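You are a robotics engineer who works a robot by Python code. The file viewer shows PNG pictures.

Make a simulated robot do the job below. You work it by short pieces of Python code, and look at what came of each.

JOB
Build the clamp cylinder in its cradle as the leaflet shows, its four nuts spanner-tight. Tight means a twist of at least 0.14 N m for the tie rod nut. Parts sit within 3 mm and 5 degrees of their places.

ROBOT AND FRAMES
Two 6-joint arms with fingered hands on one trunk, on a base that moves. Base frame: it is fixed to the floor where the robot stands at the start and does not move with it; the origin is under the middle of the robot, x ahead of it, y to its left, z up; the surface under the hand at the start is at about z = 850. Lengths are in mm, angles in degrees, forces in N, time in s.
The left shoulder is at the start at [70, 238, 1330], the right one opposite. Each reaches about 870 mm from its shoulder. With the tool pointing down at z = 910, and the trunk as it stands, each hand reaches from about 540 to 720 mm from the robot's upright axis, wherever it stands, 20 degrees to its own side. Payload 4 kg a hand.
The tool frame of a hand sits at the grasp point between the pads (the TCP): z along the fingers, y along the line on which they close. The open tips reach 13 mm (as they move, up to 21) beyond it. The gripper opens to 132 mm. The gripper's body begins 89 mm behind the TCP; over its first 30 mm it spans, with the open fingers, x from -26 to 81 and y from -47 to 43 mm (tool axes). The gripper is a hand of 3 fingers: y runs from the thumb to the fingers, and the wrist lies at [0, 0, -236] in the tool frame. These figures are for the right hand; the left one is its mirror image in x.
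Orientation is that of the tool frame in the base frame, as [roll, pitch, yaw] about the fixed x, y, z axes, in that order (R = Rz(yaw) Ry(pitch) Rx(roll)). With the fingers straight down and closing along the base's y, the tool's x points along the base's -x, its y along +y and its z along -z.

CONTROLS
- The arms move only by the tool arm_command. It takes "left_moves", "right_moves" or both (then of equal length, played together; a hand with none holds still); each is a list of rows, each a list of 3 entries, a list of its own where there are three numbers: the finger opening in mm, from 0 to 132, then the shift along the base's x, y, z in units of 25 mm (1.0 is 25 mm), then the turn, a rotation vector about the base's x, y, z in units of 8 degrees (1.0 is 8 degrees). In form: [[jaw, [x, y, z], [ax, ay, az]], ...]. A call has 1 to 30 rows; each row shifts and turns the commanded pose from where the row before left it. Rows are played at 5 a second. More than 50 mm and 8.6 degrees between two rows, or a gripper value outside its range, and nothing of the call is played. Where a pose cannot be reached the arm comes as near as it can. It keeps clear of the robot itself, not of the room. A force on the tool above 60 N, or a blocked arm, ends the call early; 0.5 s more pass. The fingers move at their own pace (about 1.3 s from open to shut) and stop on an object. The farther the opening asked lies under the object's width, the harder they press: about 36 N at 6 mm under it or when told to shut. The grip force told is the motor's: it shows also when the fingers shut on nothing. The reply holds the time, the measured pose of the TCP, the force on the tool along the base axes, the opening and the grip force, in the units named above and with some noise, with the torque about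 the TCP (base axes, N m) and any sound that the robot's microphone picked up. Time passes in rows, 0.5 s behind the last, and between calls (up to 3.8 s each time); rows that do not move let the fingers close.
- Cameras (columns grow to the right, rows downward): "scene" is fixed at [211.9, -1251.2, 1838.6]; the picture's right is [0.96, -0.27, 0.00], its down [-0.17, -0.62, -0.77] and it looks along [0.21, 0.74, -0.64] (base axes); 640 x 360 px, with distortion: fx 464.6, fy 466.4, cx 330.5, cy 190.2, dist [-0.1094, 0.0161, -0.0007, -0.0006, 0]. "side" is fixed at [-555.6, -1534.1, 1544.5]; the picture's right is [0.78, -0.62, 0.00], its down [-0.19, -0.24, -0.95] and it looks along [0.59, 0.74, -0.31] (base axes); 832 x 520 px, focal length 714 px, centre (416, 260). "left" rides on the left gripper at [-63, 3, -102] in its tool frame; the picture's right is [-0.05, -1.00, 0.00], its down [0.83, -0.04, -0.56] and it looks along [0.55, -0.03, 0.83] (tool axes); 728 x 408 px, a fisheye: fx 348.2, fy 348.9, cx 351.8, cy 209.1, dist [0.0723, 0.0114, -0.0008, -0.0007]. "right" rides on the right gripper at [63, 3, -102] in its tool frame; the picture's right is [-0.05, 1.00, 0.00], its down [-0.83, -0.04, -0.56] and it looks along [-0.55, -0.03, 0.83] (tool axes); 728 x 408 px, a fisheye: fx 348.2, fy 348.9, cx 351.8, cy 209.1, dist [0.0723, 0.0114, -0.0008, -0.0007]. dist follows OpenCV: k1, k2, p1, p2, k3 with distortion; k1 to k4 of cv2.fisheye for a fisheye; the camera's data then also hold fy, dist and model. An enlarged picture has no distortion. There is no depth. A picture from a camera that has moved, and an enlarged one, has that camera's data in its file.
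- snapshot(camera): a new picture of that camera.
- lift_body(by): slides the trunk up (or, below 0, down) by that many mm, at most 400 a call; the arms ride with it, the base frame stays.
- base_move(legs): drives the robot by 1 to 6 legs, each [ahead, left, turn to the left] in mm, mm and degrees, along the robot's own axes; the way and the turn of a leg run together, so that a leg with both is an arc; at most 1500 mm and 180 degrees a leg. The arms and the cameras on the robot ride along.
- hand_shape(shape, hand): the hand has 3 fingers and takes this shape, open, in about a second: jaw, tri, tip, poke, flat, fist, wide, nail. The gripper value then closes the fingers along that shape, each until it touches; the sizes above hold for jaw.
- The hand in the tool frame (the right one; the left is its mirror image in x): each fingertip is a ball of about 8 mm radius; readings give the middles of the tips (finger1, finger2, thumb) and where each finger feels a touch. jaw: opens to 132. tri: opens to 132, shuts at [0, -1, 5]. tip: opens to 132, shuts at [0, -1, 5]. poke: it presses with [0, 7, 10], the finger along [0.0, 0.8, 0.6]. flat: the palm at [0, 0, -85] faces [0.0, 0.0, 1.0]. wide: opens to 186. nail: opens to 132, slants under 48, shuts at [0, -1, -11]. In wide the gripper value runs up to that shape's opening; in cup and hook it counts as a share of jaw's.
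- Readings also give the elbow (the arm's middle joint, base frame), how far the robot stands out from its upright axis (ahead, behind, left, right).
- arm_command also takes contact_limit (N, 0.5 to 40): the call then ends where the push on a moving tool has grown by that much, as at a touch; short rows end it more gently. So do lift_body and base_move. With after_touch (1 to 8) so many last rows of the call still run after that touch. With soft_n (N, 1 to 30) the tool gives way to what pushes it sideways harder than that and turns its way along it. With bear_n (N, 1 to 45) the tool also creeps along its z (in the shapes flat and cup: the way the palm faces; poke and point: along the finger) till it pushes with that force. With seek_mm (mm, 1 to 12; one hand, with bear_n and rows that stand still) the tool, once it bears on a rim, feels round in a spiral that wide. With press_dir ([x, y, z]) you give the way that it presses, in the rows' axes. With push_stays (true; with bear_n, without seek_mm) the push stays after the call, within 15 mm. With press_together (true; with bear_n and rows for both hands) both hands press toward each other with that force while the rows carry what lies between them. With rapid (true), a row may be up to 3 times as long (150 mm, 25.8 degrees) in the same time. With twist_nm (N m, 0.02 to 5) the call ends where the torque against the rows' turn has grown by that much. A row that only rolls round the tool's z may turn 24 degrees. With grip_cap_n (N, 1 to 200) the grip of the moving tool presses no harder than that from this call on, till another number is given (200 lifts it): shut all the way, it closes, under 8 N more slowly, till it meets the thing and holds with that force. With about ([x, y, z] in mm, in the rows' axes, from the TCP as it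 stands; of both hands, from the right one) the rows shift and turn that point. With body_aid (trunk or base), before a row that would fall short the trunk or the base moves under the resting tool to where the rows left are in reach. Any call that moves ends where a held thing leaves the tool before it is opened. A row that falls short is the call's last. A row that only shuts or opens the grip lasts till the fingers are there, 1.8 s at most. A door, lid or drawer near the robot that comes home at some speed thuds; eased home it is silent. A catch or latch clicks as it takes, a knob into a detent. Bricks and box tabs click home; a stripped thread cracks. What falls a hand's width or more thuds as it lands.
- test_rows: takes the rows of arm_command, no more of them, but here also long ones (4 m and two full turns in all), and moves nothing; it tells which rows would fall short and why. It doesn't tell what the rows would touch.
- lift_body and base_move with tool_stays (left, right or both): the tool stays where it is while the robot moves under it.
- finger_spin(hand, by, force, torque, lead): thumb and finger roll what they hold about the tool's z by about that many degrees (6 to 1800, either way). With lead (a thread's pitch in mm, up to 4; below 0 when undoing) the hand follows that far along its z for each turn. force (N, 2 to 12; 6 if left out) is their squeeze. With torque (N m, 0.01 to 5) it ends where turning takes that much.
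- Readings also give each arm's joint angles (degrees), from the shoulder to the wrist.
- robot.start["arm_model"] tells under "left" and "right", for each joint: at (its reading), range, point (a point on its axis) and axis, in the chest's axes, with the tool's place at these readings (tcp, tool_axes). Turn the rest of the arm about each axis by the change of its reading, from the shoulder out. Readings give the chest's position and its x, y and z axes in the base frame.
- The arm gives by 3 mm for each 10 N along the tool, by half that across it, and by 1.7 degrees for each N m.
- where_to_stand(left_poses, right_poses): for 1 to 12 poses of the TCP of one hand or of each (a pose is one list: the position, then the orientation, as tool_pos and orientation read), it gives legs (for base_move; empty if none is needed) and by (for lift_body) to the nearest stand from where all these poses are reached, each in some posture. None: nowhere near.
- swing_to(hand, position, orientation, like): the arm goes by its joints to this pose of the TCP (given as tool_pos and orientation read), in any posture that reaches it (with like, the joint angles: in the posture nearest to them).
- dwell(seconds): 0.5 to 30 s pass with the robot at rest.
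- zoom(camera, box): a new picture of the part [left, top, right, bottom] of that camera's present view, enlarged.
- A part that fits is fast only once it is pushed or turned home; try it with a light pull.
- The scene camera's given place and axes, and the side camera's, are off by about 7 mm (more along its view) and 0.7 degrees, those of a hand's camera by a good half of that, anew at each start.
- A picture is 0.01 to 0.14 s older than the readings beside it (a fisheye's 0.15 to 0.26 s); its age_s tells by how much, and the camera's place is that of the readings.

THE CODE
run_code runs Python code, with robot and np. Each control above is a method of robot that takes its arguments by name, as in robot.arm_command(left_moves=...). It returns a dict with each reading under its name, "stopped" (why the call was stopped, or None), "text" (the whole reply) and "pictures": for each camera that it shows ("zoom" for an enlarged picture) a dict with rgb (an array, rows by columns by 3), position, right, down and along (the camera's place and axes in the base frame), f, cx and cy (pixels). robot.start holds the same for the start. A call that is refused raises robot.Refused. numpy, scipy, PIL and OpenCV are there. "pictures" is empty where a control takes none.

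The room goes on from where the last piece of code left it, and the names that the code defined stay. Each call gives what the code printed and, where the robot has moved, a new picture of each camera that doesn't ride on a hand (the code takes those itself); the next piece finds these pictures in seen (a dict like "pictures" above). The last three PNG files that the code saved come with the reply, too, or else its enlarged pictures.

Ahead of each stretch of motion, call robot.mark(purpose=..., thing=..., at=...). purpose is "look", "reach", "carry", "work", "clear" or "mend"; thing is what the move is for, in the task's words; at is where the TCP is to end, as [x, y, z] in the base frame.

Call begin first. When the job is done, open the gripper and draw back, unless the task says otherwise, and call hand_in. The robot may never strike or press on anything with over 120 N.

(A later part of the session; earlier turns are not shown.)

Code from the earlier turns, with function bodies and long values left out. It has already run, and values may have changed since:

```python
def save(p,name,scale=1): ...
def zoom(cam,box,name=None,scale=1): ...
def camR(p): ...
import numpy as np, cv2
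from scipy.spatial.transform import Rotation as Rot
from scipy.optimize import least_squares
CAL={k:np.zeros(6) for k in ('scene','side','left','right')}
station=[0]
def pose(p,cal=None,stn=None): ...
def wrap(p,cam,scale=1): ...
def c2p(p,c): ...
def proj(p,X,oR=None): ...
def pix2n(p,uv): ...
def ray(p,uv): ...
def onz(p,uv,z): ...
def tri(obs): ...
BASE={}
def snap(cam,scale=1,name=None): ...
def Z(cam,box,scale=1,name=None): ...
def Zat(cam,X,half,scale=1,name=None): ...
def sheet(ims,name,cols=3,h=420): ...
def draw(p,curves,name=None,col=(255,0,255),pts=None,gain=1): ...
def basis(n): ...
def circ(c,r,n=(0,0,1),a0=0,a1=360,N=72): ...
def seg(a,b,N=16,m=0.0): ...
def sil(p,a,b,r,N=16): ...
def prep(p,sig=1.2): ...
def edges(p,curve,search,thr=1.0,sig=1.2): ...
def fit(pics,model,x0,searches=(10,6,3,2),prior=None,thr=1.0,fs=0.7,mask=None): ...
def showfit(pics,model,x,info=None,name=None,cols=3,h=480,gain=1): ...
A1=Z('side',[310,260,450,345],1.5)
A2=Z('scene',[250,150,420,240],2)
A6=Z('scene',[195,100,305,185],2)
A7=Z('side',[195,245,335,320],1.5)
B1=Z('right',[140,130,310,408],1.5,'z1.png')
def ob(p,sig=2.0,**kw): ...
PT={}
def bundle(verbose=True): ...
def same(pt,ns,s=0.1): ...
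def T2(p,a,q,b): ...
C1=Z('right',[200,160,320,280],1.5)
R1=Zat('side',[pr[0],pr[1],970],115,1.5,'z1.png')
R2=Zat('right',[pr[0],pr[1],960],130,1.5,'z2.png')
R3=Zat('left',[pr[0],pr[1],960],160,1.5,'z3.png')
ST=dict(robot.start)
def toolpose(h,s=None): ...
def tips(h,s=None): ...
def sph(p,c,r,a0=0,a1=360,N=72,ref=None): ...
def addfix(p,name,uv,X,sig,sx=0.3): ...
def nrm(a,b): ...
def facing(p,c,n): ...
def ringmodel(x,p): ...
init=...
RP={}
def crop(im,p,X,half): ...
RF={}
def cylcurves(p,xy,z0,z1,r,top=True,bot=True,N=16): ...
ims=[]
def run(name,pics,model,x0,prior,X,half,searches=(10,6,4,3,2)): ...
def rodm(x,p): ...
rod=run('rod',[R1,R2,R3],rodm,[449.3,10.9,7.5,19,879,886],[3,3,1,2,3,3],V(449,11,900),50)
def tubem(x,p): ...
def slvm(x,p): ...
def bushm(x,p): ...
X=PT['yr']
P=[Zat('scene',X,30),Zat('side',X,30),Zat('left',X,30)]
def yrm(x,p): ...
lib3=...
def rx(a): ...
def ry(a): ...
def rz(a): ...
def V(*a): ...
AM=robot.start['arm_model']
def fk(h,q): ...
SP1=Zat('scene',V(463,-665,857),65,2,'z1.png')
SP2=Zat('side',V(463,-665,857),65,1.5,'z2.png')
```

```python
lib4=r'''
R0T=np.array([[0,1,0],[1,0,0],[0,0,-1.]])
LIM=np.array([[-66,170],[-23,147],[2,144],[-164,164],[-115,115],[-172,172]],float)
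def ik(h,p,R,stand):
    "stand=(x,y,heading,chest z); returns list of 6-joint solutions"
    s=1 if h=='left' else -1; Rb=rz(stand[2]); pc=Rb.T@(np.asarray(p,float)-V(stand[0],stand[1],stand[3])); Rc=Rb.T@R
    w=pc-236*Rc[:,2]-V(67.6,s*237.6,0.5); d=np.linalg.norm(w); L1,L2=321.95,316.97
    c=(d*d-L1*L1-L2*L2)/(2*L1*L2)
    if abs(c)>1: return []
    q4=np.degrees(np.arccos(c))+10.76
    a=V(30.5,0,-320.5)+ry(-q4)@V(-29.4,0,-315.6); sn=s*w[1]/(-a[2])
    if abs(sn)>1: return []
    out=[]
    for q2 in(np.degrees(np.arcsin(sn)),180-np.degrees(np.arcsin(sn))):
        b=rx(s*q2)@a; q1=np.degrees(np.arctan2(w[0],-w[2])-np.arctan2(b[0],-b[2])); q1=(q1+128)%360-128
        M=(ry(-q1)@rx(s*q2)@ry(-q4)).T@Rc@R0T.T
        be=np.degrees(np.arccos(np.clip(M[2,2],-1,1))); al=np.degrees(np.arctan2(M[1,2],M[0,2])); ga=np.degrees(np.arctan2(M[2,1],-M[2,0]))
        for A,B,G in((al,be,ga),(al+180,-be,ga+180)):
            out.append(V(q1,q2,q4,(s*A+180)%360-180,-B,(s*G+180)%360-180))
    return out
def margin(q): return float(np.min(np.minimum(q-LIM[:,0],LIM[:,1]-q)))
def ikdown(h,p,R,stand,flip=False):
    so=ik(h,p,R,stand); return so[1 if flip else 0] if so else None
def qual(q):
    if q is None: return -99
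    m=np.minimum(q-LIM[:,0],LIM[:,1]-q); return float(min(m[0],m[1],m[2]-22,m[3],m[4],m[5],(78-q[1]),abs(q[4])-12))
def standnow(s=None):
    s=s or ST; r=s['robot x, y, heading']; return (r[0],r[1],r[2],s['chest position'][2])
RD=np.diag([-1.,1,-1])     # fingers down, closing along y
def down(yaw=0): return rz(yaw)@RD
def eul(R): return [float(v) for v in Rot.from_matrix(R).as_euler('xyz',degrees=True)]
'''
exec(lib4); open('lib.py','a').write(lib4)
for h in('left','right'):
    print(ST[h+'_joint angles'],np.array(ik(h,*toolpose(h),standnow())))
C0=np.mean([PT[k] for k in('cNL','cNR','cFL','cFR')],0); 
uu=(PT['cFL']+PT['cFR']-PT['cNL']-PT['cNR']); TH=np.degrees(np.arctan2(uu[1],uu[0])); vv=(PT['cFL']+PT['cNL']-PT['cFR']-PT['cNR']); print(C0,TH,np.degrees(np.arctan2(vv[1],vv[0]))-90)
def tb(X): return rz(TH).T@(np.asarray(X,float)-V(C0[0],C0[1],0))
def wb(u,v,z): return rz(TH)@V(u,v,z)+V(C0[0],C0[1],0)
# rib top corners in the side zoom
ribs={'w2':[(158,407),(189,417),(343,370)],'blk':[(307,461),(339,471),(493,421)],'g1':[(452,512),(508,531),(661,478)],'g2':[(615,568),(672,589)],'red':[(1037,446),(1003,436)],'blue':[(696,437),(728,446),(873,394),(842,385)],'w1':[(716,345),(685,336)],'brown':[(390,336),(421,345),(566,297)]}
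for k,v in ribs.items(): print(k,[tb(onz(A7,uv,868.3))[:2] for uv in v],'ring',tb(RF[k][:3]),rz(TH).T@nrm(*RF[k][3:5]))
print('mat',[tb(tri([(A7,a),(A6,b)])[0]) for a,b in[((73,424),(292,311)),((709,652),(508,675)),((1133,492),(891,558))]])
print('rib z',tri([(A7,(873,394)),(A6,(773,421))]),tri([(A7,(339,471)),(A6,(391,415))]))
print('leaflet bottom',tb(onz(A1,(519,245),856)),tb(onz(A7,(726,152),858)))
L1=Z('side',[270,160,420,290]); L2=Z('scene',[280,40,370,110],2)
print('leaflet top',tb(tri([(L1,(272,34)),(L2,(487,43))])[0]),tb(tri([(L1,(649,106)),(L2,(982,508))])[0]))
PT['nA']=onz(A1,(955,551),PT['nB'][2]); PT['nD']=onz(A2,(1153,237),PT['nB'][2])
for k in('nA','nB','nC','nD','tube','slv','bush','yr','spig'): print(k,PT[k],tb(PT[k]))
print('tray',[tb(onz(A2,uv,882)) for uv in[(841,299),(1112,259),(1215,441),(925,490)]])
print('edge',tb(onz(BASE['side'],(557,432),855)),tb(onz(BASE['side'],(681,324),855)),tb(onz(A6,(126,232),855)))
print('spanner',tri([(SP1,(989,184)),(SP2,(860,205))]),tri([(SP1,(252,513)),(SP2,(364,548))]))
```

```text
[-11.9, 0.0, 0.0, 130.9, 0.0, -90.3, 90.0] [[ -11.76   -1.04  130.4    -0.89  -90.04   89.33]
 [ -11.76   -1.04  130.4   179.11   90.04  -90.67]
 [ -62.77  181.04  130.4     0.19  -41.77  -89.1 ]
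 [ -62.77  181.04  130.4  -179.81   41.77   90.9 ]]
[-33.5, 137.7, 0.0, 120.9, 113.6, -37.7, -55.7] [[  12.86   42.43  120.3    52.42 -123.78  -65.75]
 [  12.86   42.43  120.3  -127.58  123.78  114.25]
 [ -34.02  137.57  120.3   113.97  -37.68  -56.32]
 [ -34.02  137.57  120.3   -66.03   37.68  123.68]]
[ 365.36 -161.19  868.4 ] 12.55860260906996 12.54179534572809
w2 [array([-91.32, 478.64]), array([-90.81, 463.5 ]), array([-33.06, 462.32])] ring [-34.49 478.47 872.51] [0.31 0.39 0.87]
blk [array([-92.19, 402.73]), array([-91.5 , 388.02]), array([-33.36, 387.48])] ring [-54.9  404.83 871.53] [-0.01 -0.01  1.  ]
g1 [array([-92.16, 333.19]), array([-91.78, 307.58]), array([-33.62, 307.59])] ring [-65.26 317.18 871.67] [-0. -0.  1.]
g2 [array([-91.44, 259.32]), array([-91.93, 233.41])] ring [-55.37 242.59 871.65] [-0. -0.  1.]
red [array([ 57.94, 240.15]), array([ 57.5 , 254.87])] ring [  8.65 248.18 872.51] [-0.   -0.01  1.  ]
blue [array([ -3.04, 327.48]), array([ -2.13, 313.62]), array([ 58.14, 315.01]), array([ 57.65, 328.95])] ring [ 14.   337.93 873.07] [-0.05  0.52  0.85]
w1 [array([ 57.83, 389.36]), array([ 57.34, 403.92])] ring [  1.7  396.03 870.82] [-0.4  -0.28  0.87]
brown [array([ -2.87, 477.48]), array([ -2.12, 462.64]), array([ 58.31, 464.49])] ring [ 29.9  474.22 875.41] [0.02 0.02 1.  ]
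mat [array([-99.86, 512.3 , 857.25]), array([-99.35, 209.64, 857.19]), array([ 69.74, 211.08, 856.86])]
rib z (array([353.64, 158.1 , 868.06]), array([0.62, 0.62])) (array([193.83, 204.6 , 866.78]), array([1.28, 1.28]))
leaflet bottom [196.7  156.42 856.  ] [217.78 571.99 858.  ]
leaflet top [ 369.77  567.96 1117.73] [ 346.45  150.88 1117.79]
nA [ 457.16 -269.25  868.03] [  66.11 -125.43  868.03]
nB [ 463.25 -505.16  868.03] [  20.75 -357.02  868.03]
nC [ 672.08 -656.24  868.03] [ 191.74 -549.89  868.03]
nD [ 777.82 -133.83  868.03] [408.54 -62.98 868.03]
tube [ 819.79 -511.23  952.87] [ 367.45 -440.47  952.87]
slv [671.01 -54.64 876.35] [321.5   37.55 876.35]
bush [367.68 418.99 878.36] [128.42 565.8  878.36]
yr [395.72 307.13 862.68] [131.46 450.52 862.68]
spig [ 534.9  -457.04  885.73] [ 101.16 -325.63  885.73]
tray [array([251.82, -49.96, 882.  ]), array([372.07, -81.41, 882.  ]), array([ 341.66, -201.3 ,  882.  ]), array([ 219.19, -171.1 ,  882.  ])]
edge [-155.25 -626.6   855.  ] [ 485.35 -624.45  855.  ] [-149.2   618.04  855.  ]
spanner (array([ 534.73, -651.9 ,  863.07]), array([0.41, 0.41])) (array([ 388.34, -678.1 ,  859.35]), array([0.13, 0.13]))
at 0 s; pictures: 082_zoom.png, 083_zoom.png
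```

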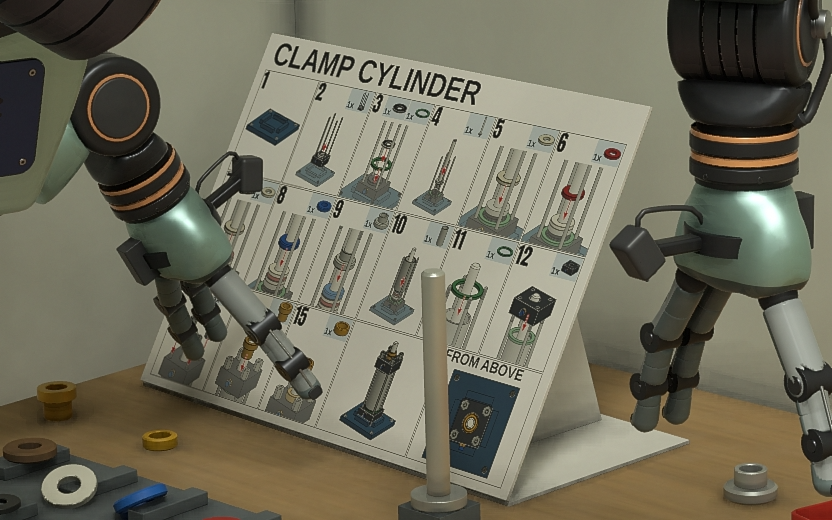

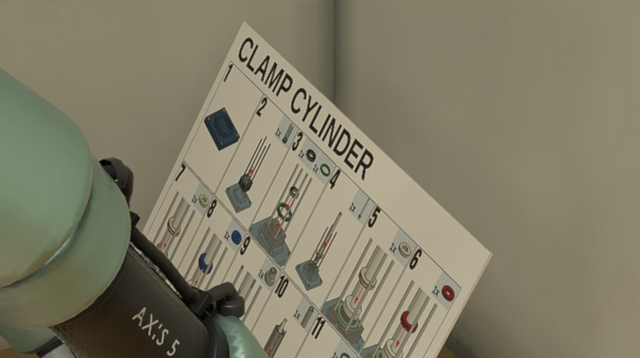

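```python
import matplotlib; matplotlib.use('Agg')
try:
    import matplotlib.pyplot as plt
    fig,ax=plt.subplots(2,4,figsize=(16,9))
    F=np.arange(0,720,10); Lt=np.arange(-260,620,10)
    for k,dz in enumerate((290,430,540,630)):
        for fam in(0,2):
            M=np.full((len(F),len(Lt)),np.nan)
            for i,f in enumerate(F):
                for j,l in enumerate(Lt):
                    so=ik('left',V(f+67.6,l+237.6,-dz),down(0),(0,0,0,0))
                    if so:
                        q=so[fam]; m=np.minimum(q-LIM[:,0],LIM[:,1]-q); m=min(m[0],m[1],m[2]-15,m[4])
                        if m>0: M[i,j]=m
            a=ax[fam//2,k]; im=a.imshow(M,origin='lower',extent=[Lt[0],Lt[-1],F[0],F[-1]],vmin=0,vmax=25); a.grid(); a.set_title(f'TCP {dz} under shoulder fam{fam}')
    plt.tight_layout(); plt.savefig('z1.png',dpi=90)
except Exception as e: print(e)
```

```text
Traceback (most recent call last):
  File "code18", line 2, in <module>
    import matplotlib; matplotlib.use('Agg')
    ^^^^^^^^^^^^^^^^^
ModuleNotFoundError: No module named 'matplotlib'
at 0 s; pictures: none, as the robot has not moved
```

```python
F=np.arange(0,720,10)
for dz in (290,360,430,500,560,630):
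    for fam in(0,2):
        s=[]
        for l in(-200,-150,-100,0,100,200,300,400,500):
            ok=[]
            for f in F:
                so=ik('left',V(f+67.6,l+237.6,-dz),down(0),(0,0,0,0))
                if so:
                    q=so[fam]; m=np.minimum(q-LIM[:,0],LIM[:,1]-q); m=min(m[0],m[1],m[2]-18,m[4],abs(q[1]-90)-8)
                    if m>3: ok.append(f)
            if ok: s.append(f'{l}:{ok[0]}-{ok[-1]}')
        print(dz,'down' if fam==0 else 'up  ',' '.join(s))
a=Z('scene',[110,230,300,360],2,'z1.png'); b=Z('side',[60,60,330,290],1.5,'z2.png')
```

```text
290 down -200:590-600 -150:570-610 -100:590-620 0:600-630 100:590-620 200:330-600 300:350-550 400:340-490 500:300-380
290 up   200:330-430 300:350-490 400:340-440 500:300-350
360 down -200:580-580 -150:520-600 -100:540-610 0:550-620 100:540-610 200:310-580 300:330-540 400:330-470 500:280-370
360 up   200:310-420 300:330-450 400:330-390 500:280-310
430 down -200:560-570 -150:490-580 -100:410-590 0:460-600 100:290-590 200:270-570 300:300-520 400:290-450 500:230-340
430 up   200:270-380 300:300-360 400:290-320 500:230-230
500 down -200:530-540 -150:460-550 -100:360-560 0:240-570 100:220-560 200:200-540 300:240-490 400:230-410 500:150-280
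500 up   200:200-200 300:240-240
560 down -200:490-500 -150:420-520 -100:310-530 0:150-540 100:110-530 200:90-500 300:140-450 400:120-370 500:0-210
560 up   
630 down -200:440-450 -150:350-470 -100:200-480 0:0-490 100:0-480 200:0-450 300:0-390 400:0-290
630 up
at 0 s; pictures: z1.png, z2.png
```

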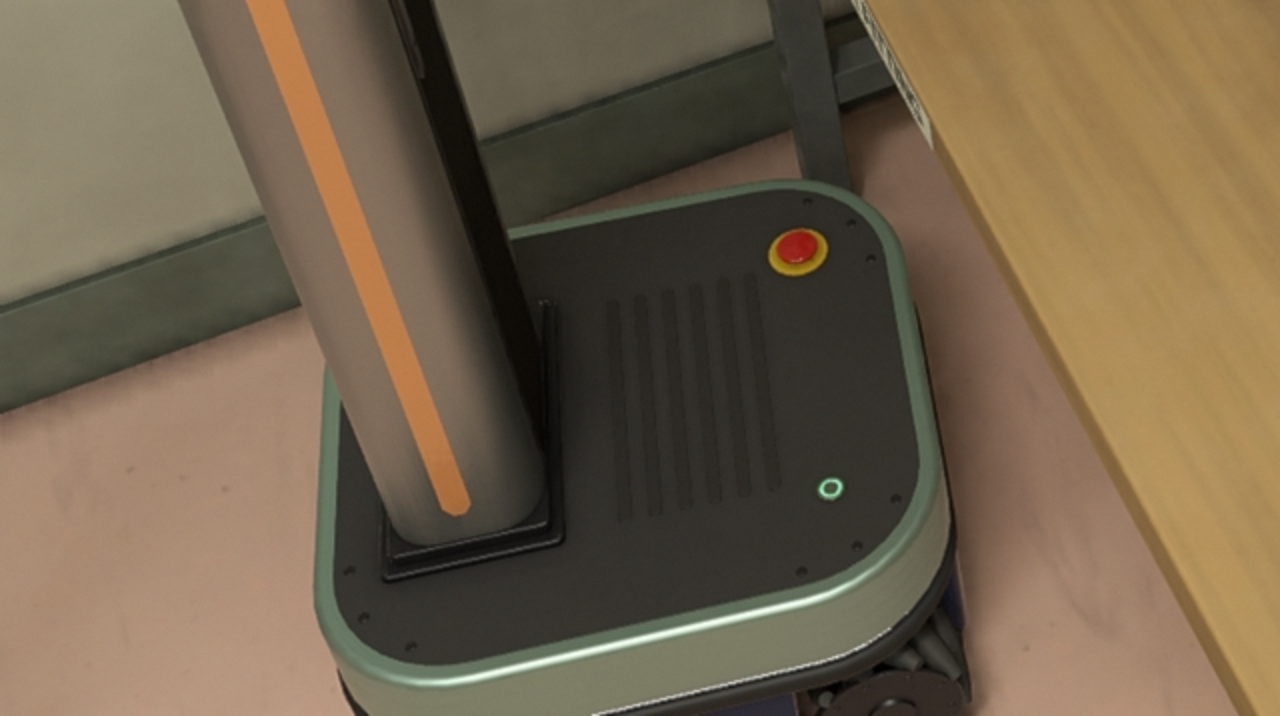

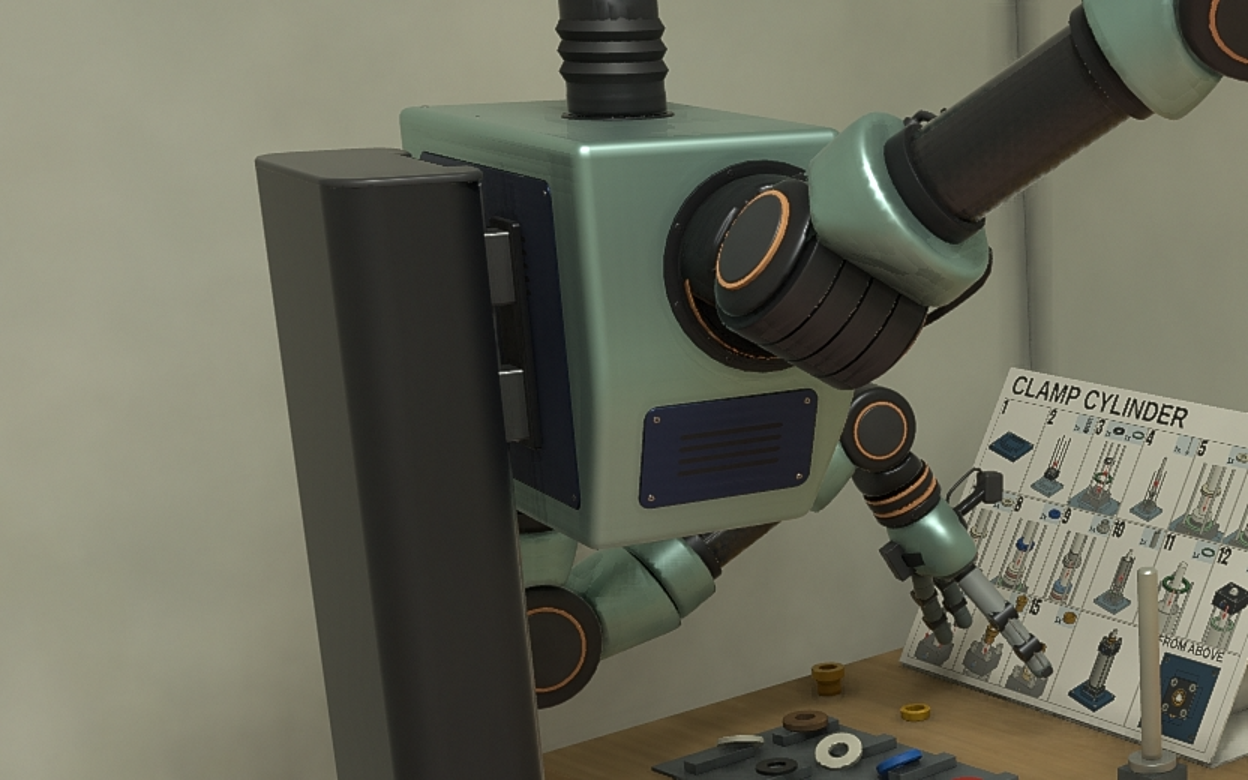

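```python
print('left wall',tb(onz(a,(0,413),0)),tb(onz(a,(298,305),0)),tb(onz(a,(890,95),0)))
print('base',[ (onz(a,uv,330)) for uv in[(800,182),(925,480),(440,672),(322,560)]])
Dd=BASE['side']; print('corner',tb(tri([(Dd,(311,80)),(BASE['scene'],(328,30))])[0]))
print('right leg top',tb(onz(Dd,(548,446),810)),'left leg',tb(onz(Dd,(203,308),810)))
Rt=rz(TH)
def tiltR(yaw,tilt,flip=0):
    "fingers lean so that they point toward the bench heading yaw; closing line level; flip=1 turns the hand 180 deg"
    return rz(TH+yaw)@ry(-tilt)@down(180*flip)
def zR(zdir,ydir):
    z=np.asarray(zdir,float); z=z/np.linalg.norm(z); y=np.asarray(ydir,float); y=y-z*(y@z); y/=np.linalg.norm(y); return np.c_[np.cross(y,z),y,z]
def stand(u,v,hd,z=1494): p=wb(u,v,0); return (p[0],p[1],TH+hd,z)
def qpos(h,p,R,st):
    q=ikdown(h,p,R,st)
    if q is None: return -50
    m=np.minimum(q-LIM[:,0],LIM[:,1]-q); return float(min(m[0],m[1],m[2]-20,m[3],m[4],80-q[1],abs(q[4])-10))
LP={'over':(wb(0,0,1085),tiltR(0,0)),'low':(wb(0,0,980),tiltR(0,0)),'rodhi':(wb(-55,0,1185),tiltR(0,20)),'rodmid':(wb(-25,0,1130),tiltR(0,9)),
'gpl':(wb(0,0,895),tiltR(0,40)),'gtop':(wb(0,0,1055),tiltR(0,40)),'rodpick':(wb(120,149,1035),tiltR(0,0)),'rodup':(wb(120,149,1075),tiltR(0,0)),
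'g1':(wb(-65,317,875),tiltR(0,0)),'g2':(wb(-55,243,875),tiltR(0,40)),'blk':(wb(-55,405,875),tiltR(0,40)),'red':(wb(9,248,878),tiltR(0,0))}
for n in('w1','w2','blue'):
    nn=nrm(*RF[n][3:5]); LP[n]=(RF[n][:3]+nn*5,zR(-nn,np.cross(nn,V(0,0,1)))); LP[n+'up']=(RF[n][:3]+nn*50,LP[n][1])
res=[]
for u in range(-680,-340,20):
    for v in range(-200,360,20):
        for hd in range(-70,11,10):
            st=stand(u,v,hd); m=99
            for k,(p,R) in LP.items():
                m=min(m,qpos('left',p,R,st))
                if m<-6: break
            if m>=-6: res.append((round(m,1),u,v,hd))
res.sort(reverse=True); print(res[:15])
if res:
    st=stand(*res[0][1:])
    for k,(p,R) in LP.items(): print(k,ikdown('left',p,R,st))
```

```text
left wall [-812.39  694.95    0.  ] [-553.06  695.86    0.  ] [ 32.39 691.89   0.  ]
base [array([156.68, 126.52, 330.  ]), array([ 213.87, -181.18,  330.  ]), array([-123.41, -246.33,  330.  ]), array([-203.39, -135.96,  330.  ])]
corner [ 232.65  293.7  1356.51]
right leg top [-141.27 -603.63  810.  ] left leg [-130.23  477.39  810.  ]
[(4.8, -580, 320, -50), (3.8, -620, 300, -50), (3.3, -580, 300, -50), (3.3, -600, 300, -50), (2.7, -600, 320, -50), (2.2, -560, 300, -50), (2.0, -620, 280, -50), (1.7, -580, 280, -50), (1.6, -600, 280, -50), (1.4, -560, 320, -50), (1.0, -640, 340, -60), (0.9, -560, 340, -50), (0.8, -560, 280, -50), (0.2, -580, 260, -50), (-0.0, -600, 260, -50)]
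over [  41.85    0.12   61.61    0.09 -103.46  139.94]
low [ 42.72   0.1   41.     0.07 -83.72 139.92]
rodhi [  31.84  -17.89   92.69  -34.41 -110.22  131.58]
rodmid [  36.18   -6.5    78.91  -13.24 -109.35  138.55]
gpl [ 30.72 -11.02  32.53 -55.96 -51.62 175.58]
gtop [ 20.73 -15.98  77.33 -47.49 -74.65 145.53]
rodpick [ 37.18  21.13  55.5   16.74 -94.42 128.18]
rodup [  37.65   22.36   61.67   17.86 -100.97  129.41]
g1 [-13.18  26.36  90.15  26.34 -76.95 140.07]
g2 [-16.35  -0.18  88.92 -39.23 -51.42 159.23]
blk [-36.5   19.63  97.82 -28.85 -44.72 172.63]
red [  6.83  21.66  70.54  21.94 -78.74 132.8 ]
w1 [ -16.38   22.88   88.57   -7.83  -72.03 -175.67]
w1up [ -19.27   23.04   99.16   -7.76  -80.05 -175.62]
w2 [-20.22  49.67  55.26  96.99 -66.73 -38.96]
w2up [-27.24  57.3   60.55 106.03 -65.79 -37.94]
blue [-19.16  42.4   72.03  84.83 -41.89  17.44]
blueup [-29.06  52.03  81.1   92.94 -37.1   21.21]
at 0 s; pictures: none, as the robot has not moved
```

```python
lib5=r'''
def sdbox(P,lo,hi):
    c=(np.asarray(lo,float)+hi)/2; h=(np.asarray(hi,float)-lo)/2; d=np.abs(P-c)-h
    return np.linalg.norm(np.maximum(d,0),axis=1)+np.minimum(d.max(1),0)
def sdcap(P,a,b,r):
    a=np.asarray(a,float); b=np.asarray(b,float); t=np.clip((P-a)@(b-a)/((b-a)@(b-a)),0,1); return np.linalg.norm(P-a-t[:,None]*(b-a),axis=1)-r
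def sdleaf(P):
    Q=(P-V(197,156,0))@rz(-3); n=V(-262,0,150)/302.; 
    d=np.c_[(Q-V(0,0,856))@n,-Q[:,1]-0,Q[:,1]-420,Q[:,2]-1120,Q[:,0]-190]
    return np.linalg.norm(np.maximum(d,0),axis=1)+np.minimum(d.max(1),0)
ROOM={'table':lambda P:sdbox(P,(-152,-625,800),(485,618,855)),'table2':lambda P:sdbox(P,(-160,-1900,800),(485,-640,905)),
 'wallL':lambda P:693-P[:,1],'wallB':lambda P:505-P[:,0],'leaflet':sdleaf,
 'rod':lambda P:sdcap(P,(120,149,860),(120,149,1036),9),'tube':lambda P:sdcap(P,(367,-440,860),(367,-440,940),28),
 'cap':lambda P:sdcap(P,(101,-326,860),(101,-326,1005),38),'tray':lambda P:sdbox(P,(219,-202,850),(373,-50,884)),
 'legL':lambda P:sdbox(P,(-140,555,0),(-85,610,810)),'legR':lambda P:sdbox(P,(-140,-720,0),(-85,-562,810))}
def armspheres(h,q,st,gap=60,fingers=True):
    p,R,pts=fk(h,np.insert(q,2,0)); s=1 if h=='right' else -1; S=[]
    for t in np.linspace(0,1,6): S.append((*(pts[1]*(1-t)+pts[3]*t),62,0))
    for t in np.linspace(.15,1,6): S.append((*(pts[3]*(1-t)+pts[5]*t),52,1))
    for z in(-195,-160,-128): S.append((*(p+R@V(0,0,z)),44,2))
    S.append((*(p+R@V(s*70,3,-110)),25,3)); S.append((*(p+R@V(-s*40,0,-150)),22,3))
    if fingers:
        for t in np.linspace(0,.8,4):
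            for x,sg in((12,1),(-12,1),(0,-1)): S.append((*(p+R@V(x,sg*(34*(1-t)+(gap/2+8)*t),-92*(1-t)+8*t)),11,4))
    S=np.array(S); S[:,:3]=S[:,:3]@rz(st[2]).T+V(st[0],st[1],st[3]); return S
def bodyspheres(st):
    S=[(x,y,250,90,5) for x in(-150,0,150) for y in(-150,0,150)]+[(-165,0,z,85,6) for z in(600,830,1100,1400)]+[(x,y,st[3]+z,70,7) for x in(-20,90) for y in(-90,90) for z in(-140,20)]
    S=np.array(S,float); S[:,:3]=S[:,:3]@rz(st[2]).T+V(st[0],st[1],0); return S
PARTS=['upper','fore','hand','cam','finger','base','column','chest']
def clear(S,skip=()):
    P=(S[:,:3]-V(C0[0],C0[1],0))@rz(TH); best=(999,'')
    for k,f in ROOM.items():
        if k in skip: continue
        d=f(P)-S[:,3]
        if k=='table': d=np.where(S[:,4]==4,999,d)
        i=d.argmin()
        if d[i]<best[0]: best=(round(float(d[i])),k+'/'+PARTS[int(S[i,4])])
    return best
'''
exec(lib5); open('lib.py','a').write(lib5)
res=[]
for u in range(-660,-500,15):
    for v in range(200,340,15):
        for hd in range(-65,-29,5):
            st=stand(u,v,hd); m=99
            for k,(p,R) in LP.items():
                m=min(m,qpos('left',p,R,st))
                if m<-3: break
            if m>=-3:
                c=min(clear(armspheres('left',ikdown('left',*LP[k],st),st,fingers=False),skip=('table',)) for k in('w2','w2up','blueup','blk'))
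                res.append((round(m,1),u,v,hd,c,clear(bodyspheres(st))))
res.sort(reverse=True)
for r in res[:25]: print(r)
```

```text
(5.6, -615, 275, -45, (42, 'wallL/upper'), (116, 'wallL/base'))
(4.8, -585, 320, -50, (-3, 'wallL/upper'), (72, 'wallL/base'))
(4.3, -600, 275, -45, (31, 'wallL/upper'), (116, 'wallL/base'))
(4.3, -600, 260, -45, (40, 'wallL/upper'), (120, 'leaflet/base'))
(4.1, -615, 260, -45, (48, 'wallL/upper'), (131, 'wallL/base'))
(4.0, -615, 305, -50, (23, 'wallL/upper'), (87, 'wallL/base'))
(3.7, -600, 305, -50, (14, 'wallL/upper'), (87, 'wallL/base'))
(3.6, -570, 305, -50, (-2, 'wallL/upper'), (87, 'wallL/base'))
(3.6, -585, 305, -50, (6, 'wallL/upper'), (87, 'wallL/base'))
(3.5, -600, 290, -45, (23, 'wallL/upper'), (101, 'wallL/base'))
(3.3, -570, 320, -50, (-11, 'wallL/upper'), (72, 'wallL/base'))
(3.2, -600, 245, -45, (50, 'wallL/upper'), (120, 'leaflet/base'))
(3.2, -630, 290, -50, (36, 'wallL/upper'), (102, 'wallL/base'))
(2.8, -615, 335, -55, (10, 'wallL/upper'), (59, 'wallL/base'))
(2.7, -600, 320, -50, (5, 'wallL/upper'), (72, 'wallL/base'))
(2.7, -615, 290, -50, (32, 'wallL/upper'), (102, 'wallL/base'))
(2.5, -585, 290, -50, (15, 'wallL/upper'), (102, 'wallL/base'))
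(2.5, -600, 290, -50, (23, 'wallL/upper'), (102, 'wallL/base'))
(2.4, -585, 260, -45, (31, 'wallL/upper'), (107, 'leaflet/base'))
(2.3, -570, 335, -50, (-23, 'wallL/upper'), (57, 'wallL/base'))
(2.3, -585, 245, -45, (41, 'wallL/upper'), (107, 'leaflet/base'))
(2.2, -570, 290, -50, (8, 'wallL/upper'), (96, 'leaflet/base'))
(2.2, -600, 335, -55, (2, 'wallL/upper'), (59, 'wallL/base'))
(2.1, -630, 320, -55, (23, 'wallL/upper'), (74, 'wallL/base'))
(1.9, -555, 335, -55, (-16, 'wallL/upper'), (59, 'wallL/base'))
at 0 s; pictures: none, as the robot has not moved
```

```python
def sq(c,yaw,w,z): return [V(c[0],c[1],z)+rz(yaw)@V(a*w/2,b*w/2,0) for a,b in((-1,-1),(1,-1),(1,1),(-1,1))]
def capm(x,p):
    c=x[:2]; yaw,z0=x[2],x[3]; cv=[]
    T=sq(c,yaw,x[4],z0+25); 
    cv+=[seg(T[i],T[(i+1)%4],14,0.05) for i in range(4)]
    for a in sq(c,yaw,43,z0+30): cv+=sil(p,a,a+V(0,0,120),x[5],14)
    cv.append(circ(V(c[0],c[1],z0+x[6]),x[7],N=40)); cv.append(circ(V(c[0],c[1],z0+x[6]),x[8],N=24))
    return cv
ims=[]
X=V(535,-457,930); P=[Zat('scene',X,105),Zat('side',X,105),B1,C1]
cap=run('cap',P,capm,[535.2,-456.7,-16.4,854.8,59,3,30,19,7],[2,2,2,2,1,.5,2,1,1],V(535,-457,890),60,searches=(6,4,3,2))
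sheet(ims,'z1.png',2,600)
st=standnow()
yaw0=cap[2]-TH+45
for zt in(1330,1300,1380):
  for tilt in(90,80):
    s_=(st[0],st[1],st[2],zt); print(zt,tilt)
    for nm,p,R in[('pre',V(cap[0],cap[1],945)-rz(TH+yaw0)@V(80,0,0),tiltR(yaw0,tilt,1)),('pick',V(cap[0],cap[1],945),tiltR(yaw0,tilt,1)),('over',wb(0,0,980),tiltR(45,tilt,1)),('place',wb(0,0,955),tiltR(45,tilt,1)),('back',wb(-60,-60,960),tiltR(45,tilt,1))]:
        so=ik('right',p,R,s_); print('  ',nm,*[np.round(q) for q in so])
```

```text
cap [ 535.4  -456.43  -16.68  854.46   59.66    2.71   30.49   19.27    7.22] 0.4 826
1330 90
   pre [-20.  51.  66. 175. -58. -40.] [-20.  51.  66.  -5.  58. 140.] [-108.  129.   66.  -75. -101.  -75.] [-108.  129.   66.  105.  101.  105.]
   pick [ -7.  43.  64. 160. -52. -32.] [ -7.  43.  64. -20.  52. 148.] [-106.  137.   64.  -69.  -95.  -73.] [-106.  137.   64.  111.   95.  107.]
   over [-34.  32. 111. 131. -48. -21.] [-34.  32. 111. -49.  48. 159.] [ -95.  148.  111.  -91.  -92. -115.] [-95. 148. 111.  89.  92.  65.]
   place [-32.  28. 106. 129. -52. -22.] [-32.  28. 106. -51.  52. 158.] [-100.  152.  106.  -88.  -96. -114.] [-100.  152.  106.   92.   96.   66.]
   back [-43.  46. 105. 157. -53. -42.] [-43.  46. 105. -23.  53. 138.] [-100.  134.  105. -105.  -92. -113.] [-100.  134.  105.   75.   92.   67.]
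1330 80
   pre [-28.  60.  76. 178. -46. -38.] [-28.  60.  76.  -2.  46. 142.] [-94. 120.  76. -89. -83. -78.] [-94. 120.  76.  91.  83. 102.]
   pick [-12.  49.  74. 153. -41. -22.] [-12.  49.  74. -27.  41. 158.] [-94. 131.  74. -80. -80. -76.] [-94. 131.  74. 100.  80. 104.]
   over [-36.  39. 119. 120. -39.  -7.] [-36.  39. 119. -60.  39. 173.] [ -86.  141.  119.  -90.  -76. -117.] [-86. 141. 119.  90.  76.  63.]
   place [-34.  34. 114. 118. -43.  -9.] [-34.  34. 114. -62.  43. 171.] [ -92.  146.  114.  -87.  -81. -116.] [-92. 146. 114.  93.  81.  64.]
   back [-50.  59. 113. 164. -40. -45.] [-50.  59. 113. -16.  40. 135.] [ -88.  121.  113. -111.  -70. -110.] [-88. 121. 113.  69.  70.  70.]
1300 90
   pre [ -26.   57.   73. -175.  -54.  -44.] [-26.  57.  73.   5.  54. 136.] [-98. 123.  73. -84. -96. -77.] [-98. 123.  73.  96.  96. 103.]
   pick [-11.  48.  72. 165. -48. -32.] [-11.  48.  72. -15.  48. 148.] [-97. 132.  72. -75. -92. -76.] [-97. 132.  72. 105.  92. 104.]
   over [-36.  38. 117. 135. -43. -20.] [-36.  38. 117. -45.  43. 160.] [ -88.  142.  117.  -94.  -87. -116.] [-88. 142. 117.  86.  87.  64.]
   place [-34.  33. 112. 132. -47. -20.] [-34.  33. 112. -48.  47. 160.] [ -94.  147.  112.  -91.  -92. -115.] [-94. 147. 112.  89.  92.  65.]
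   back [-48.  56. 111. 169. -49. -49.] [-48.  56. 111. -11.  49. 131.] [ -92.  124.  111. -112.  -83. -111.] [-92. 124. 111.  68.  83.  69.]
1300 80
   pre [ -36.   69.   82. -166.  -44.  -46.] [-36.  69.  82.  14.  44. 134.] [ -82.  111.   82. -100.  -74.  -77.] [-82. 111.  82.  80.  74. 103.]
   pick [-16.  55.  80. 159. -37. -22.] [-16.  55.  80. -21.  37. 158.] [-85. 125.  80. -86. -75. -77.] [-85. 125.  80.  94.  75. 103.]
   over [-38.  47. 124. 126. -32.  -6.] [-38.  47. 124. -54.  32. 174.] [ -79.  133.  124.  -94.  -68. -116.] [-79. 133. 124.  86.  68.  64.]
   place [-36.  40. 120. 121. -38.  -6.] [-36.  40. 120. -59.  38. 174.] [ -85.  140.  120.  -91.  -75. -117.] [-85. 140. 120.  89.  75.  63.]
   back [ -60.   78.  118. -161.  -38.  -72.] [-60.  78. 118.  19.  38. 108.] [ -74.  102.  118. -128.  -52.  -99.] [-74. 102. 118.  52.  52.  81.]
1380 90
   pre [ -9.  43.  50. 164. -67. -40.] [ -9.  43.  50. -16.  67. 140.] [-124.  137.   50.  -60. -104.  -68.] [-124.  137.   50.  120.  104.  112.]
   pick [  2.  37.  48. 153. -61. -36.] [  2.  37.  48. -27.  61. 144.] [-120.  143.   48.  -57.  -97.  -67.] [-120.  143.   48.  123.   97.  113.]
   over [-30.  25. 101. 128. -55. -25.] [-30.  25. 101. -52.  55. 155.] [-104.  155.  101.  -85.  -99. -113.] [-104.  155.  101.   95.   99.   67.]
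   place [-28.  23.  95. 127. -59. -27.] [-28.  23.  95. -53.  59. 153.] [-109.  157.   95.  -82. -101. -111.] [-109.  157.   95.   98.  101.   69.]
   back [-36.  36.  93. 146. -61. -39.] [-36.  36.  93. -34.  61. 141.] [-111.  144.   93.  -96. -101. -112.] [-111.  144.   93.   84.  101.   68.]
1380 80
   pre [-17.  49.  64. 163. -53. -34.] [-17.  49.  64. -17.  53. 146.] [-111.  131.   64.  -75.  -92.  -74.] [-111.  131.   64.  105.   92.  106.]
   pick [ -5.  42.  62. 147. -49. -25.] [ -5.  42.  62. -33.  49. 155.] [-108.  138.   62.  -69.  -86.  -72.] [-108.  138.   62.  111.   86.  108.]
   over [-33.  30. 110. 116. -47. -12.] [-33.  30. 110. -64.  47. 168.] [ -97.  150.  110.  -85.  -85. -115.] [-97. 150. 110.  95.  85.  65.]
   place [-31.  26. 104. 116. -50. -15.] [-31.  26. 104. -64.  50. 165.] [-101.  154.  104.  -82.  -88. -114.] [-101.  154.  104.   98.   88.   66.]
   back [-41.  44. 103. 143. -49. -34.] [-41.  44. 103. -37.  49. 146.] [-102.  136.  103.  -99.  -85. -113.] [-102.  136.  103.   81.   85.   67.]
at 0 s; pictures: z1.png
```

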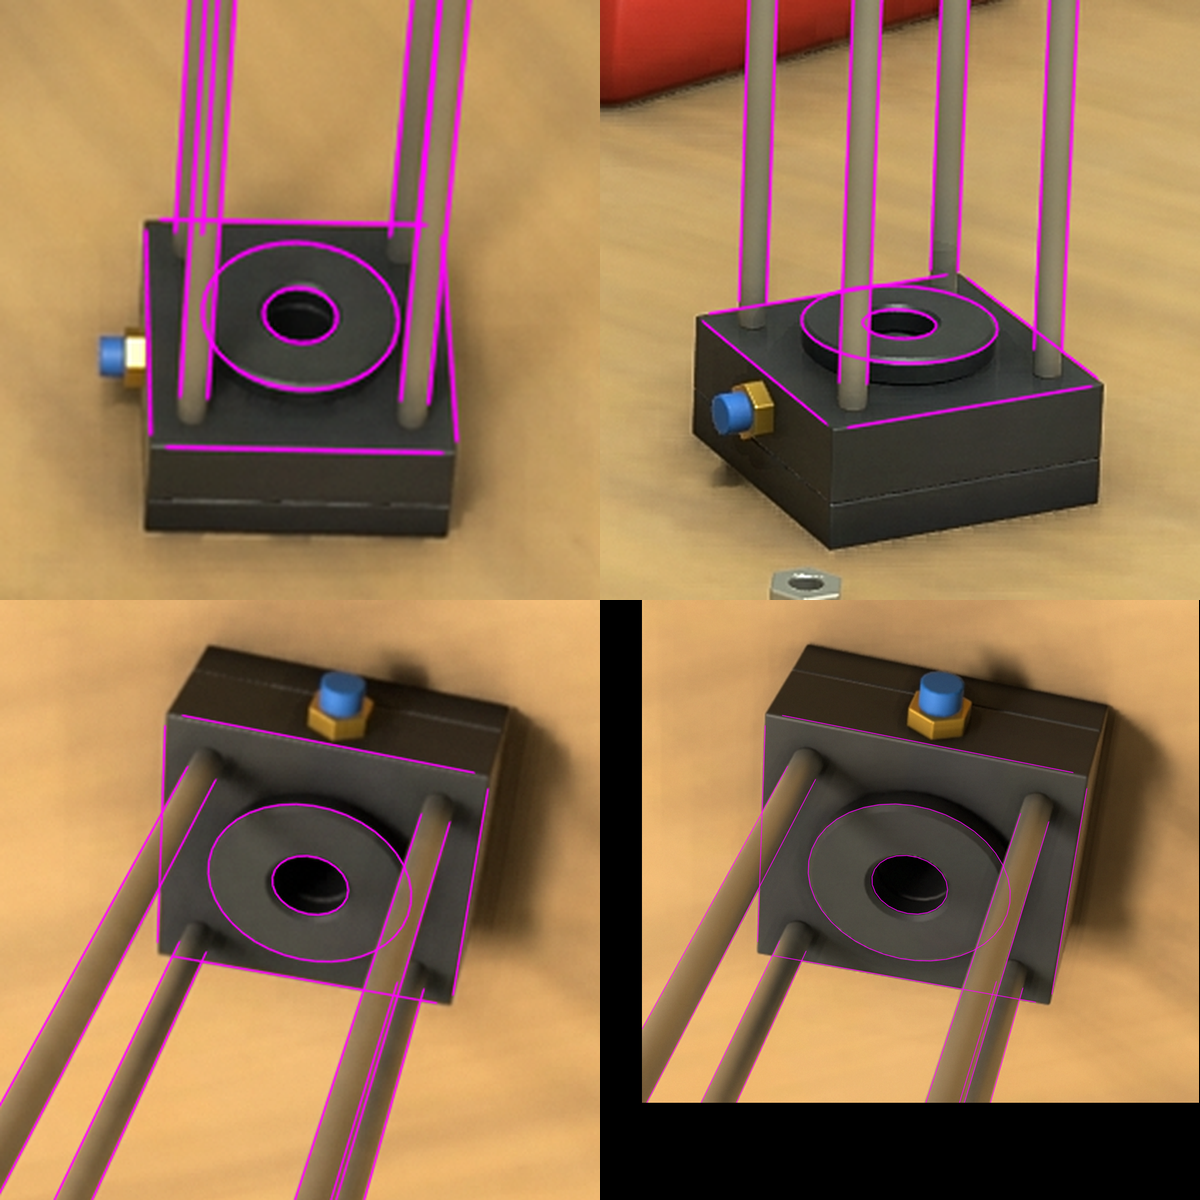

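```python
def qnow(h): return np.delete(np.array(ST[h+'_joint angles'],float),2)
def fkw(h,q,st):
    p,R,_=fk(h,np.insert(q,2,0)); return rz(st[2])@p+V(st[0],st[1],st[3]),rz(st[2])@R
st=standnow(); q0=qnow('right')
for back,z in((100,965),(130,975),(130,1000)):
  p=V(cap[0],cap[1],z)-rz(TH+yaw0)@V(back,0,0); R=tiltR(yaw0,90,1)
  for q1 in ik('right',p,R,st):
    if margin(q1)<0: continue
    print(back,z,np.round(q1)); 
    for t in np.linspace(0,1,7):
        q=q0*(1-t)+q1*t; print('     ',np.round(tb(fkw('right',q,st)[0])),clear(armspheres('right',q,st,132)),end='')
    print()
```

```text
100 965 [-27.  57.  71.   6.  58. 135.]
      [  -0. -203. 1034.] (87, 'cap/finger')      [ 101. -264. 1048.] (9, 'cap/finger')      [ 154. -329. 1080.] (-6, 'cap/finger')      [ 157. -385. 1100.] (17, 'cap/finger')      [ 123. -413. 1088.] (11, 'cap/finger')      [  69. -404. 1041.] (9, 'cap/finger')      [   6. -352.  966.] (49, 'table/cam')
130 975 [-35.  62.  72.  15.  61. 130.]
      [  -0. -203. 1034.] (87, 'cap/finger')      [  96. -257. 1040.] (10, 'cap/finger')      [ 148. -318. 1064.] (-24, 'cap/finger')      [ 152. -372. 1080.] (-5, 'cap/finger')      [ 116. -403. 1073.] (-4, 'cap/finger')      [  54. -400. 1036.] (23, 'cap/finger')      [ -23. -360.  976.] (61, 'table/cam')
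130 1000 [ -44.   71.   78. -151.  -61.  -56.]
      [  -0. -203. 1034.] (87, 'cap/finger')      [  53. -343. 1035.] (22, 'cap/finger')      [  94. -461. 1075.] (43, 'cap/finger')      [ 106. -525. 1131.] (114, 'cap/cam')      [  91. -517. 1158.] (122, 'cap/cam')      [  53. -452. 1117.] (111, 'cap/finger')      [ -23. -360. 1001.] (85, 'table/cam')
130 1000 [-44.  71.  78.  29.  61. 124.]
      [  -0. -203. 1034.] (87, 'cap/finger')      [  86. -246. 1030.] (20, 'cap/finger')      [ 137. -295. 1042.] (-30, 'cap/finger')      [ 146. -342. 1055.] (-42, 'cap/finger')      [ 116. -374. 1055.] (-30, 'cap/finger')      [  57. -382. 1037.] (20, 'cap/finger')      [ -23. -360. 1002.] (86, 'table/cam')
at 0 s; pictures: none, as the robot has not moved
```

```python
lib6=r'''
from scipy.spatial.transform import Slerp
from scipy.interpolate import CubicSpline
LOG=[]
def upd(r,show=None):
    global ST
    ST={**ST,**{k:v for k,v in r.items() if k!='pictures'}}; station[0]+=1; LOG.append({k:v for k,v in r.items() if k!='pictures'})
    for h in (show or ()):
        print(f"t={r.get('t')} {h} tb={tb(ST[h+'_tool_pos'])} pos={ST[h+'_tool_pos']} ori={ST[h+'_orientation']} F={ST[h+'_contact_force']} T={ST[h+'_ft_torque']} gap={ST[h+'_finger_gap']} grip={ST[h+'_finger_force']} q={np.round(qnow(h))}")
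    extra=[l for l in r['text'].split('\n') if not any(l.startswith(k) for k in('t:','left_tool','left_ori','left_contact_force:','left_ft_torque:','left_finger_','left_shape','left_fingertips','left_joint','left_elbow','right_tool','right_ori','right_contact_force:','right_ft_torque:','right_finger_','right_shape','right_fingertips','right_joint','right_elbow','trunk travel','robot x','stands out','chest '))]
    if r.get('stopped') or extra: print('   stopped:',r.get('stopped'),'|',' | '.join(extra))
    for c,p in r.get('pictures',{}).items():
        if c in CAL: BASE[c]=wrap(p,c)
    return r
def ang(Ra,Rb): return float(np.degrees(Rot.from_matrix(Rb@Ra.T).magnitude()))
def dense(way,blend=40,step=2.0):
    "way: list of (p,R); straight legs with rounded corners; returns dense poses"
    P=[np.asarray(w[0],float) for w in way]; Rs=Rot.from_matrix(np.array([w[1] for w in way]))
    L=[max(np.linalg.norm(P[i+1]-P[i]),5*ang(way[i][1],way[i+1][1]),1e-3) for i in range(len(P)-1)]; S=np.r_[0,np.cumsum(L)]
    sl=Slerp(S,Rs); lin=lambda s:np.array([np.interp(s,S,np.array(P)[:,k]) for k in range(3)]).T
    s=np.linspace(0,S[-1],max(3,int(S[-1]/step)+1)); X=lin(s); Q=sl(s).as_matrix()
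    bl=np.broadcast_to(blend,(max(0,len(P)-2),))
    for i in range(1,len(P)-1):
        b=min(bl[i-1],L[i-1]*0.5,L[i]*0.5)
        if b<=0: continue
        m=np.abs(s-S[i])<b; t=((s[m]-S[i]+b)/(2*b))[:,None]; A=lin([S[i]-b])[0]; B=lin([min(S[i]+b,S[-1])])[0]
        X[m]=(1-t)**2*A+2*t*(1-t)*P[i]+t**2*B
        ra=(sl(max(0,S[i]-b))*Rs[i].inv()).as_rotvec(); rb=(sl(min(S[i]+b,S[-1]))*Rs[i].inv()).as_rotvec()
        if m.any(): Q[m]=(Rot.from_rotvec((1-t)**2*ra+t**2*rb)*Rs[i]).as_matrix()
    return list(zip(X,Q))
def timed(path,v=36,w=7.5,acc=0.35,vend=None,nmin=1):
    "dense poses -> one pose a row, with eased ends; v mm a row, w deg a row"
    X=np.array([p for p,_ in path]); Q=Rot.from_matrix(np.array([R for _,R in path]))
    d=np.maximum(np.linalg.norm(np.diff(X,axis=0),axis=1)/v,np.degrees((Q[1:]*Q[:-1].inv()).magnitude())/w)+1e-9; s=np.r_[0,np.cumsum(d)]
    ss=np.linspace(0,s[-1],400); sp=np.minimum(1,np.minimum(np.sqrt(2*acc*ss+0.02),np.sqrt(2*(vend or acc)*(s[-1]-ss)+0.02)))
    tt=np.r_[0,np.cumsum(np.diff(ss)/((sp[1:]+sp[:-1])/2))]; n=max(nmin,int(np.ceil(tt[-1])))
    sr=np.clip(np.interp(np.linspace(0,tt[-1],n+1),tt,ss),0,s[-1]); 
    return list(zip(np.array([np.interp(sr,s,X[:,k]) for k in range(3)]).T,Slerp(s,Q)(sr).as_matrix()))
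def torows(poses,jaw):
    n=len(poses)-1; J=np.broadcast_to(jaw,(n,)) if np.ndim(jaw)==0 or len(jaw)==n else np.interp(np.linspace(0,1,n),np.linspace(0,1,len(jaw)),jaw)
    return [[float(J[i]),[float(a) for a in(poses[i+1][0]-poses[i][0])/25],[float(a) for a in Rot.from_matrix(poses[i+1][1]@poses[i][1].T).as_rotvec(degrees=True)/8]] for i in range(n)]
def track(h,poses,st=None,q=None,gap=60,skip=(),verbose=True):
    st=st or standnow(); q=qnow(h) if q is None else q; Qs=[]; cl=(999,''); dq=0
    for i,(p,R) in enumerate(poses):
        so=ik(h,p,R,st)
        if not so: print('  unreachable at',i,tb(p)); return None
        so=[s+360*np.round((q-s)/360) for s in so]; qn=min(so,key=lambda s:np.abs(s-q).sum())
        if i: dq=max(dq,np.abs(qn-q).max())
        q=qn; Qs.append(q); cl=min(cl,clear(armspheres(h,q,st,gap),skip))
    Qs=np.array(Qs)
    if verbose: print(f'  {len(poses)-1} rows; q min',np.round(Qs.min(0)),'max',np.round(Qs.max(0)),'end',np.round(q),'margin',round(min(margin(a) for a in Qs),1),'max step',round(dq,1),'clear',cl)
    return Qs
def test(h,rows):
    for i in range(1):
        r=robot.test_rows(**{h+'_moves':rows[:30]}); print('  test:',r['text'])
def play(h,rows,show=True,**kw):
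    n=int(np.ceil(len(rows)/30)); k=int(np.ceil(len(rows)/n))
    for i in range(0,len(rows),k):
        r=upd(robot.arm_command(**{h+'_moves':rows[i:i+k]},**kw),[h] if show else None)
        if r['stopped']: break
    return r
def plan(h,way,blend=40,start=None,**kw): return timed(dense([start or toolpose(h)]+list(way),blend),**kw)
def mark(purpose,thing,at): robot.mark(purpose=purpose,thing=thing,at=[float(round(a,1)) for a in at])
def still(j,n=1): return [[float(j),[0,0,0],[0,0,0]] for _ in range(n)]
def wristpath(h,q0,q1,curve,st,N=60):
    "wrist joints go evenly from q0 to q1 while the TCP follows curve(t)"
    out=[];qa=q0[:3].copy()
    for t in np.linspace(0,1,N):
        qw=q0[3:]*(1-t)+q1[3:]*t; X=curve(t)
        s=least_squares(lambda a:fkw(h,np.r_[a,qw],st)[0]-X,qa); qa=s.x; out.append((X,fkw(h,np.r_[qa,qw],st)[1],np.r_[qa,qw],np.abs(s.fun).max()))
    return out
'''
exec(lib6); open('lib.py','a').write(lib6)
ZG=990
for back in(75,):
    p1=V(cap[0],cap[1],ZG)-rz(TH+yaw0)@V(back,0,0); R1_=tiltR(yaw0,88,1)
    so=ik('right',p1,R1_,st); print(np.round(so))
    p0,R0_=toolpose('right'); q0=ik('right',p0,R0_,st)[2]
    for k in(2,3):
      for off in(V(0,0,0),V(-40,-20,0),V(-40,0,-40)):
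        W=wristpath('right',q0,so[k],lambda t:p0*(1-t)+p1*t+4*t*(1-t)*off,st,13)
        print(k,off,[(int(w[2][1]),round(w[3]),clear(armspheres('right',w[2],st,100))[0]) for w in W],sum(ang(W[i][1],W[i+1][1]) for i in range(12)))
```

```text
[[ -31.   63.   78. -168.  -50.  -46.]
 [ -31.   63.   78.   12.   50.  134.]
 [ -89.  117.   78.  -92.  -88.  -78.]
 [ -89.  117.   78.   88.   88.  102.]]
2 [0. 0. 0.] [(137, 0, 88), (122, 0, 73), (115, 0, 60), (112, 0, 49), (113, 0, 43), (122, 1, 38), (102, 5, 33), (97, 0, 39), (103, 0, 37), (106, 0, 37), (109, 0, 39), (113, 0, 44), (117, 0, 51)] 223.26826318051565
2 [-40. -20.   0.] [(137, 0, 88), (131, 0, 80), (130, 0, 73), (137, 0, 66), (140, 10, 54), (120, 24, 37), (101, 28, 34), (83, 20, 48), (68, 0, 78), (95, 0, 59), (104, 0, 54), (110, 0, 52), (117, 0, 51)] 257.08728002798233
2 [-40.   0. -40.] [(137, 0, 88), (122, 0, 82), (116, 0, 74), (113, 0, 67), (113, 0, 61), (122, 2, 55), (102, 5, 52), (95, 0, 56), (102, 0, 53), (106, 0, 53), (109, 0, 54), (112, 0, 54), (117, 0, 51)] 223.18625434637872
3 [0. 0. 0.] [(137, 0, 88), (156, 27, 77), (123, 44, 71), (100, 56, 39), (83, 57, 2), (68, 48, -2), (55, 32, 21), (46, 10, 56), (72, 0, 58), (89, 0, 52), (100, 0, 51), (109, 0, 51), (117, 0, 51)] 254.09077945440816
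3 [-40. -20.   0.] [(137, 0, 88), (167, 40, 91), (122, 55, 78), (100, 72, 35), (83, 76, 4), (69, 69, 11), (57, 54, 37), (47, 31, 73), (41, 5, 69), (77, 0, 76), (94, 0, 70), (106, 0, 62), (117, 0, 51)] 305.13273685443573
3 [-40.   0. -40.] [(137, 0, 88), (157, 28, 85), (123, 42, 81), (101, 55, 51), (83, 56, 27), (68, 48, 37), (55, 31, 61), (45, 10, 64), (72, 0, 81), (89, 0, 76), (100, 0, 67), (109, 0, 59), (117, 0, 51)] 254.8675017315422
at 0 s; pictures: none, as the robot has not moved
```

```python
def jointpath(h,q0,q1,st,gap=100,want=50,skip=(),band=None,N=13):
    ts=np.linspace(0,1,N)
    def Q(b,t): return q0*(1-t)+q1*t+4*t*(1-t)*b[:6]+10*t*(1-t)*(t-.5)*b[6:]
    def res(b):
        qs=[Q(b,t) for t in ts]; P=[fkw(h,q,st) for q in qs]; r=[]
        for i in range(N-1): r+=list((P[i+1][0]-P[i][0])/10)+[ang(P[i][1],P[i+1][1])/4]
        for q in qs[1:-1]:
            S=armspheres(h,q,st,gap); Pp=(S[:,:3]-V(C0[0],C0[1],0))@rz(TH)
            d=min(float((f(Pp)-S[:,3]).min()) for k,f in ROOM.items() if k not in skip)
            r+=[max(0,want-d)/2,max(0,6-margin(q)),max(0,20-abs(q[1]-90)),max(0,25-abs(q[4]))]
        return np.r_[r,b*0.01]
    b=least_squares(res,np.zeros(12),max_nfev=40).x
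    return [Q(b,t) for t in np.linspace(0,1,121)]
def fixends(path,a,b):
    out=[];n=len(path)-1
    ea=Rot.from_matrix(a[1]@path[0][1].T).as_rotvec(); eb=Rot.from_matrix(b[1]@path[-1][1].T).as_rotvec()
    for i,(p,R) in enumerate(path):
        t=i/n; out.append((p+(1-t)*(a[0]-path[0][0])+t*(b[0]-path[-1][0]),Rot.from_rotvec((1-t)*ea+t*eb).as_matrix()@R))
    return out
ZG=990; RG=tiltR(yaw0,90,1); PG=V(cap[0],cap[1],ZG); p1=PG-RG[:,2]*75
q1=ik('right',p1,RG,st)[2]
qs=jointpath('right',q0,q1,st,want=52)
path=fixends([fkw('right',q,st) for q in qs],toolpose('right'),(p1,RG))
ps=timed(path,w=8.2,acc=0.5); print(np.round([tb(p) for p,_ in ps[::3]]))
track('right',ps,gap=100); rows=torows(ps,[125,100,95]); test('right',rows)
print('later:')
for nm,p,R in[('pick',PG,RG),('up',PG+V(0,0,35),RG),('over',wb(0,0,ZG+35),tiltR(45,90,1)),('place',wb(0,0,ZG+10),tiltR(45,90,1)),('back',wb(-50,-50,ZG+15),tiltR(45,90,1))]: print(nm,ik('right',p,R,st)[2:3])
```

```text
[[  -0. -206. 1030.]
 [  22. -257. 1059.]
 [  21. -277. 1074.]
 [  30. -279. 1082.]
 [  59. -275. 1097.]
 [  96. -278. 1127.]
 [ 117. -308. 1148.]
 [ 108. -346. 1128.]
 [  79. -358. 1070.]
 [  36. -348. 1000.]]
  28 rows; q min [-93. 109.  77. -88. -92. -94.] max [-22. 139. 136. 114. -38. -56.] end [-93. 119.  77. -88. -92. -78.] margin -26.6 max step 11.0 clear (22, 'cap/finger')
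  test: right hand would fall short: row 24, 25, 26, 27 (row 24: joint 1 at its end (1 is at the shoulder); short by 18.0 mm and 5.0 degrees; another posture of the arm reaches the last pose; with body_aid the robot looks for a place from which the rows are in reach)
right fingertips at the last pose, as now bent (base frame): [[509.0, -554.0, 1003.0], [508.0, -554.0, 979.0], [437.0, -424.0, 991.0]]
later:
pick [array([-92.52, 129.38,  75.2 , -78.77, -89.35, -76.68])]
up [array([-81.65, 122.42,  82.04, -87.22, -82.2 , -78.  ])]
over [array([ -84.95,  138.77,  120.01,  -96.36,  -83.22, -115.58])]
place [array([ -90.51,  144.2 ,  115.36,  -93.16,  -88.81, -115.74])]
back [array([ -87.47,  122.4 ,  114.29, -112.68,  -78.66, -110.17])]
at 0 s; pictures: scene, side
```

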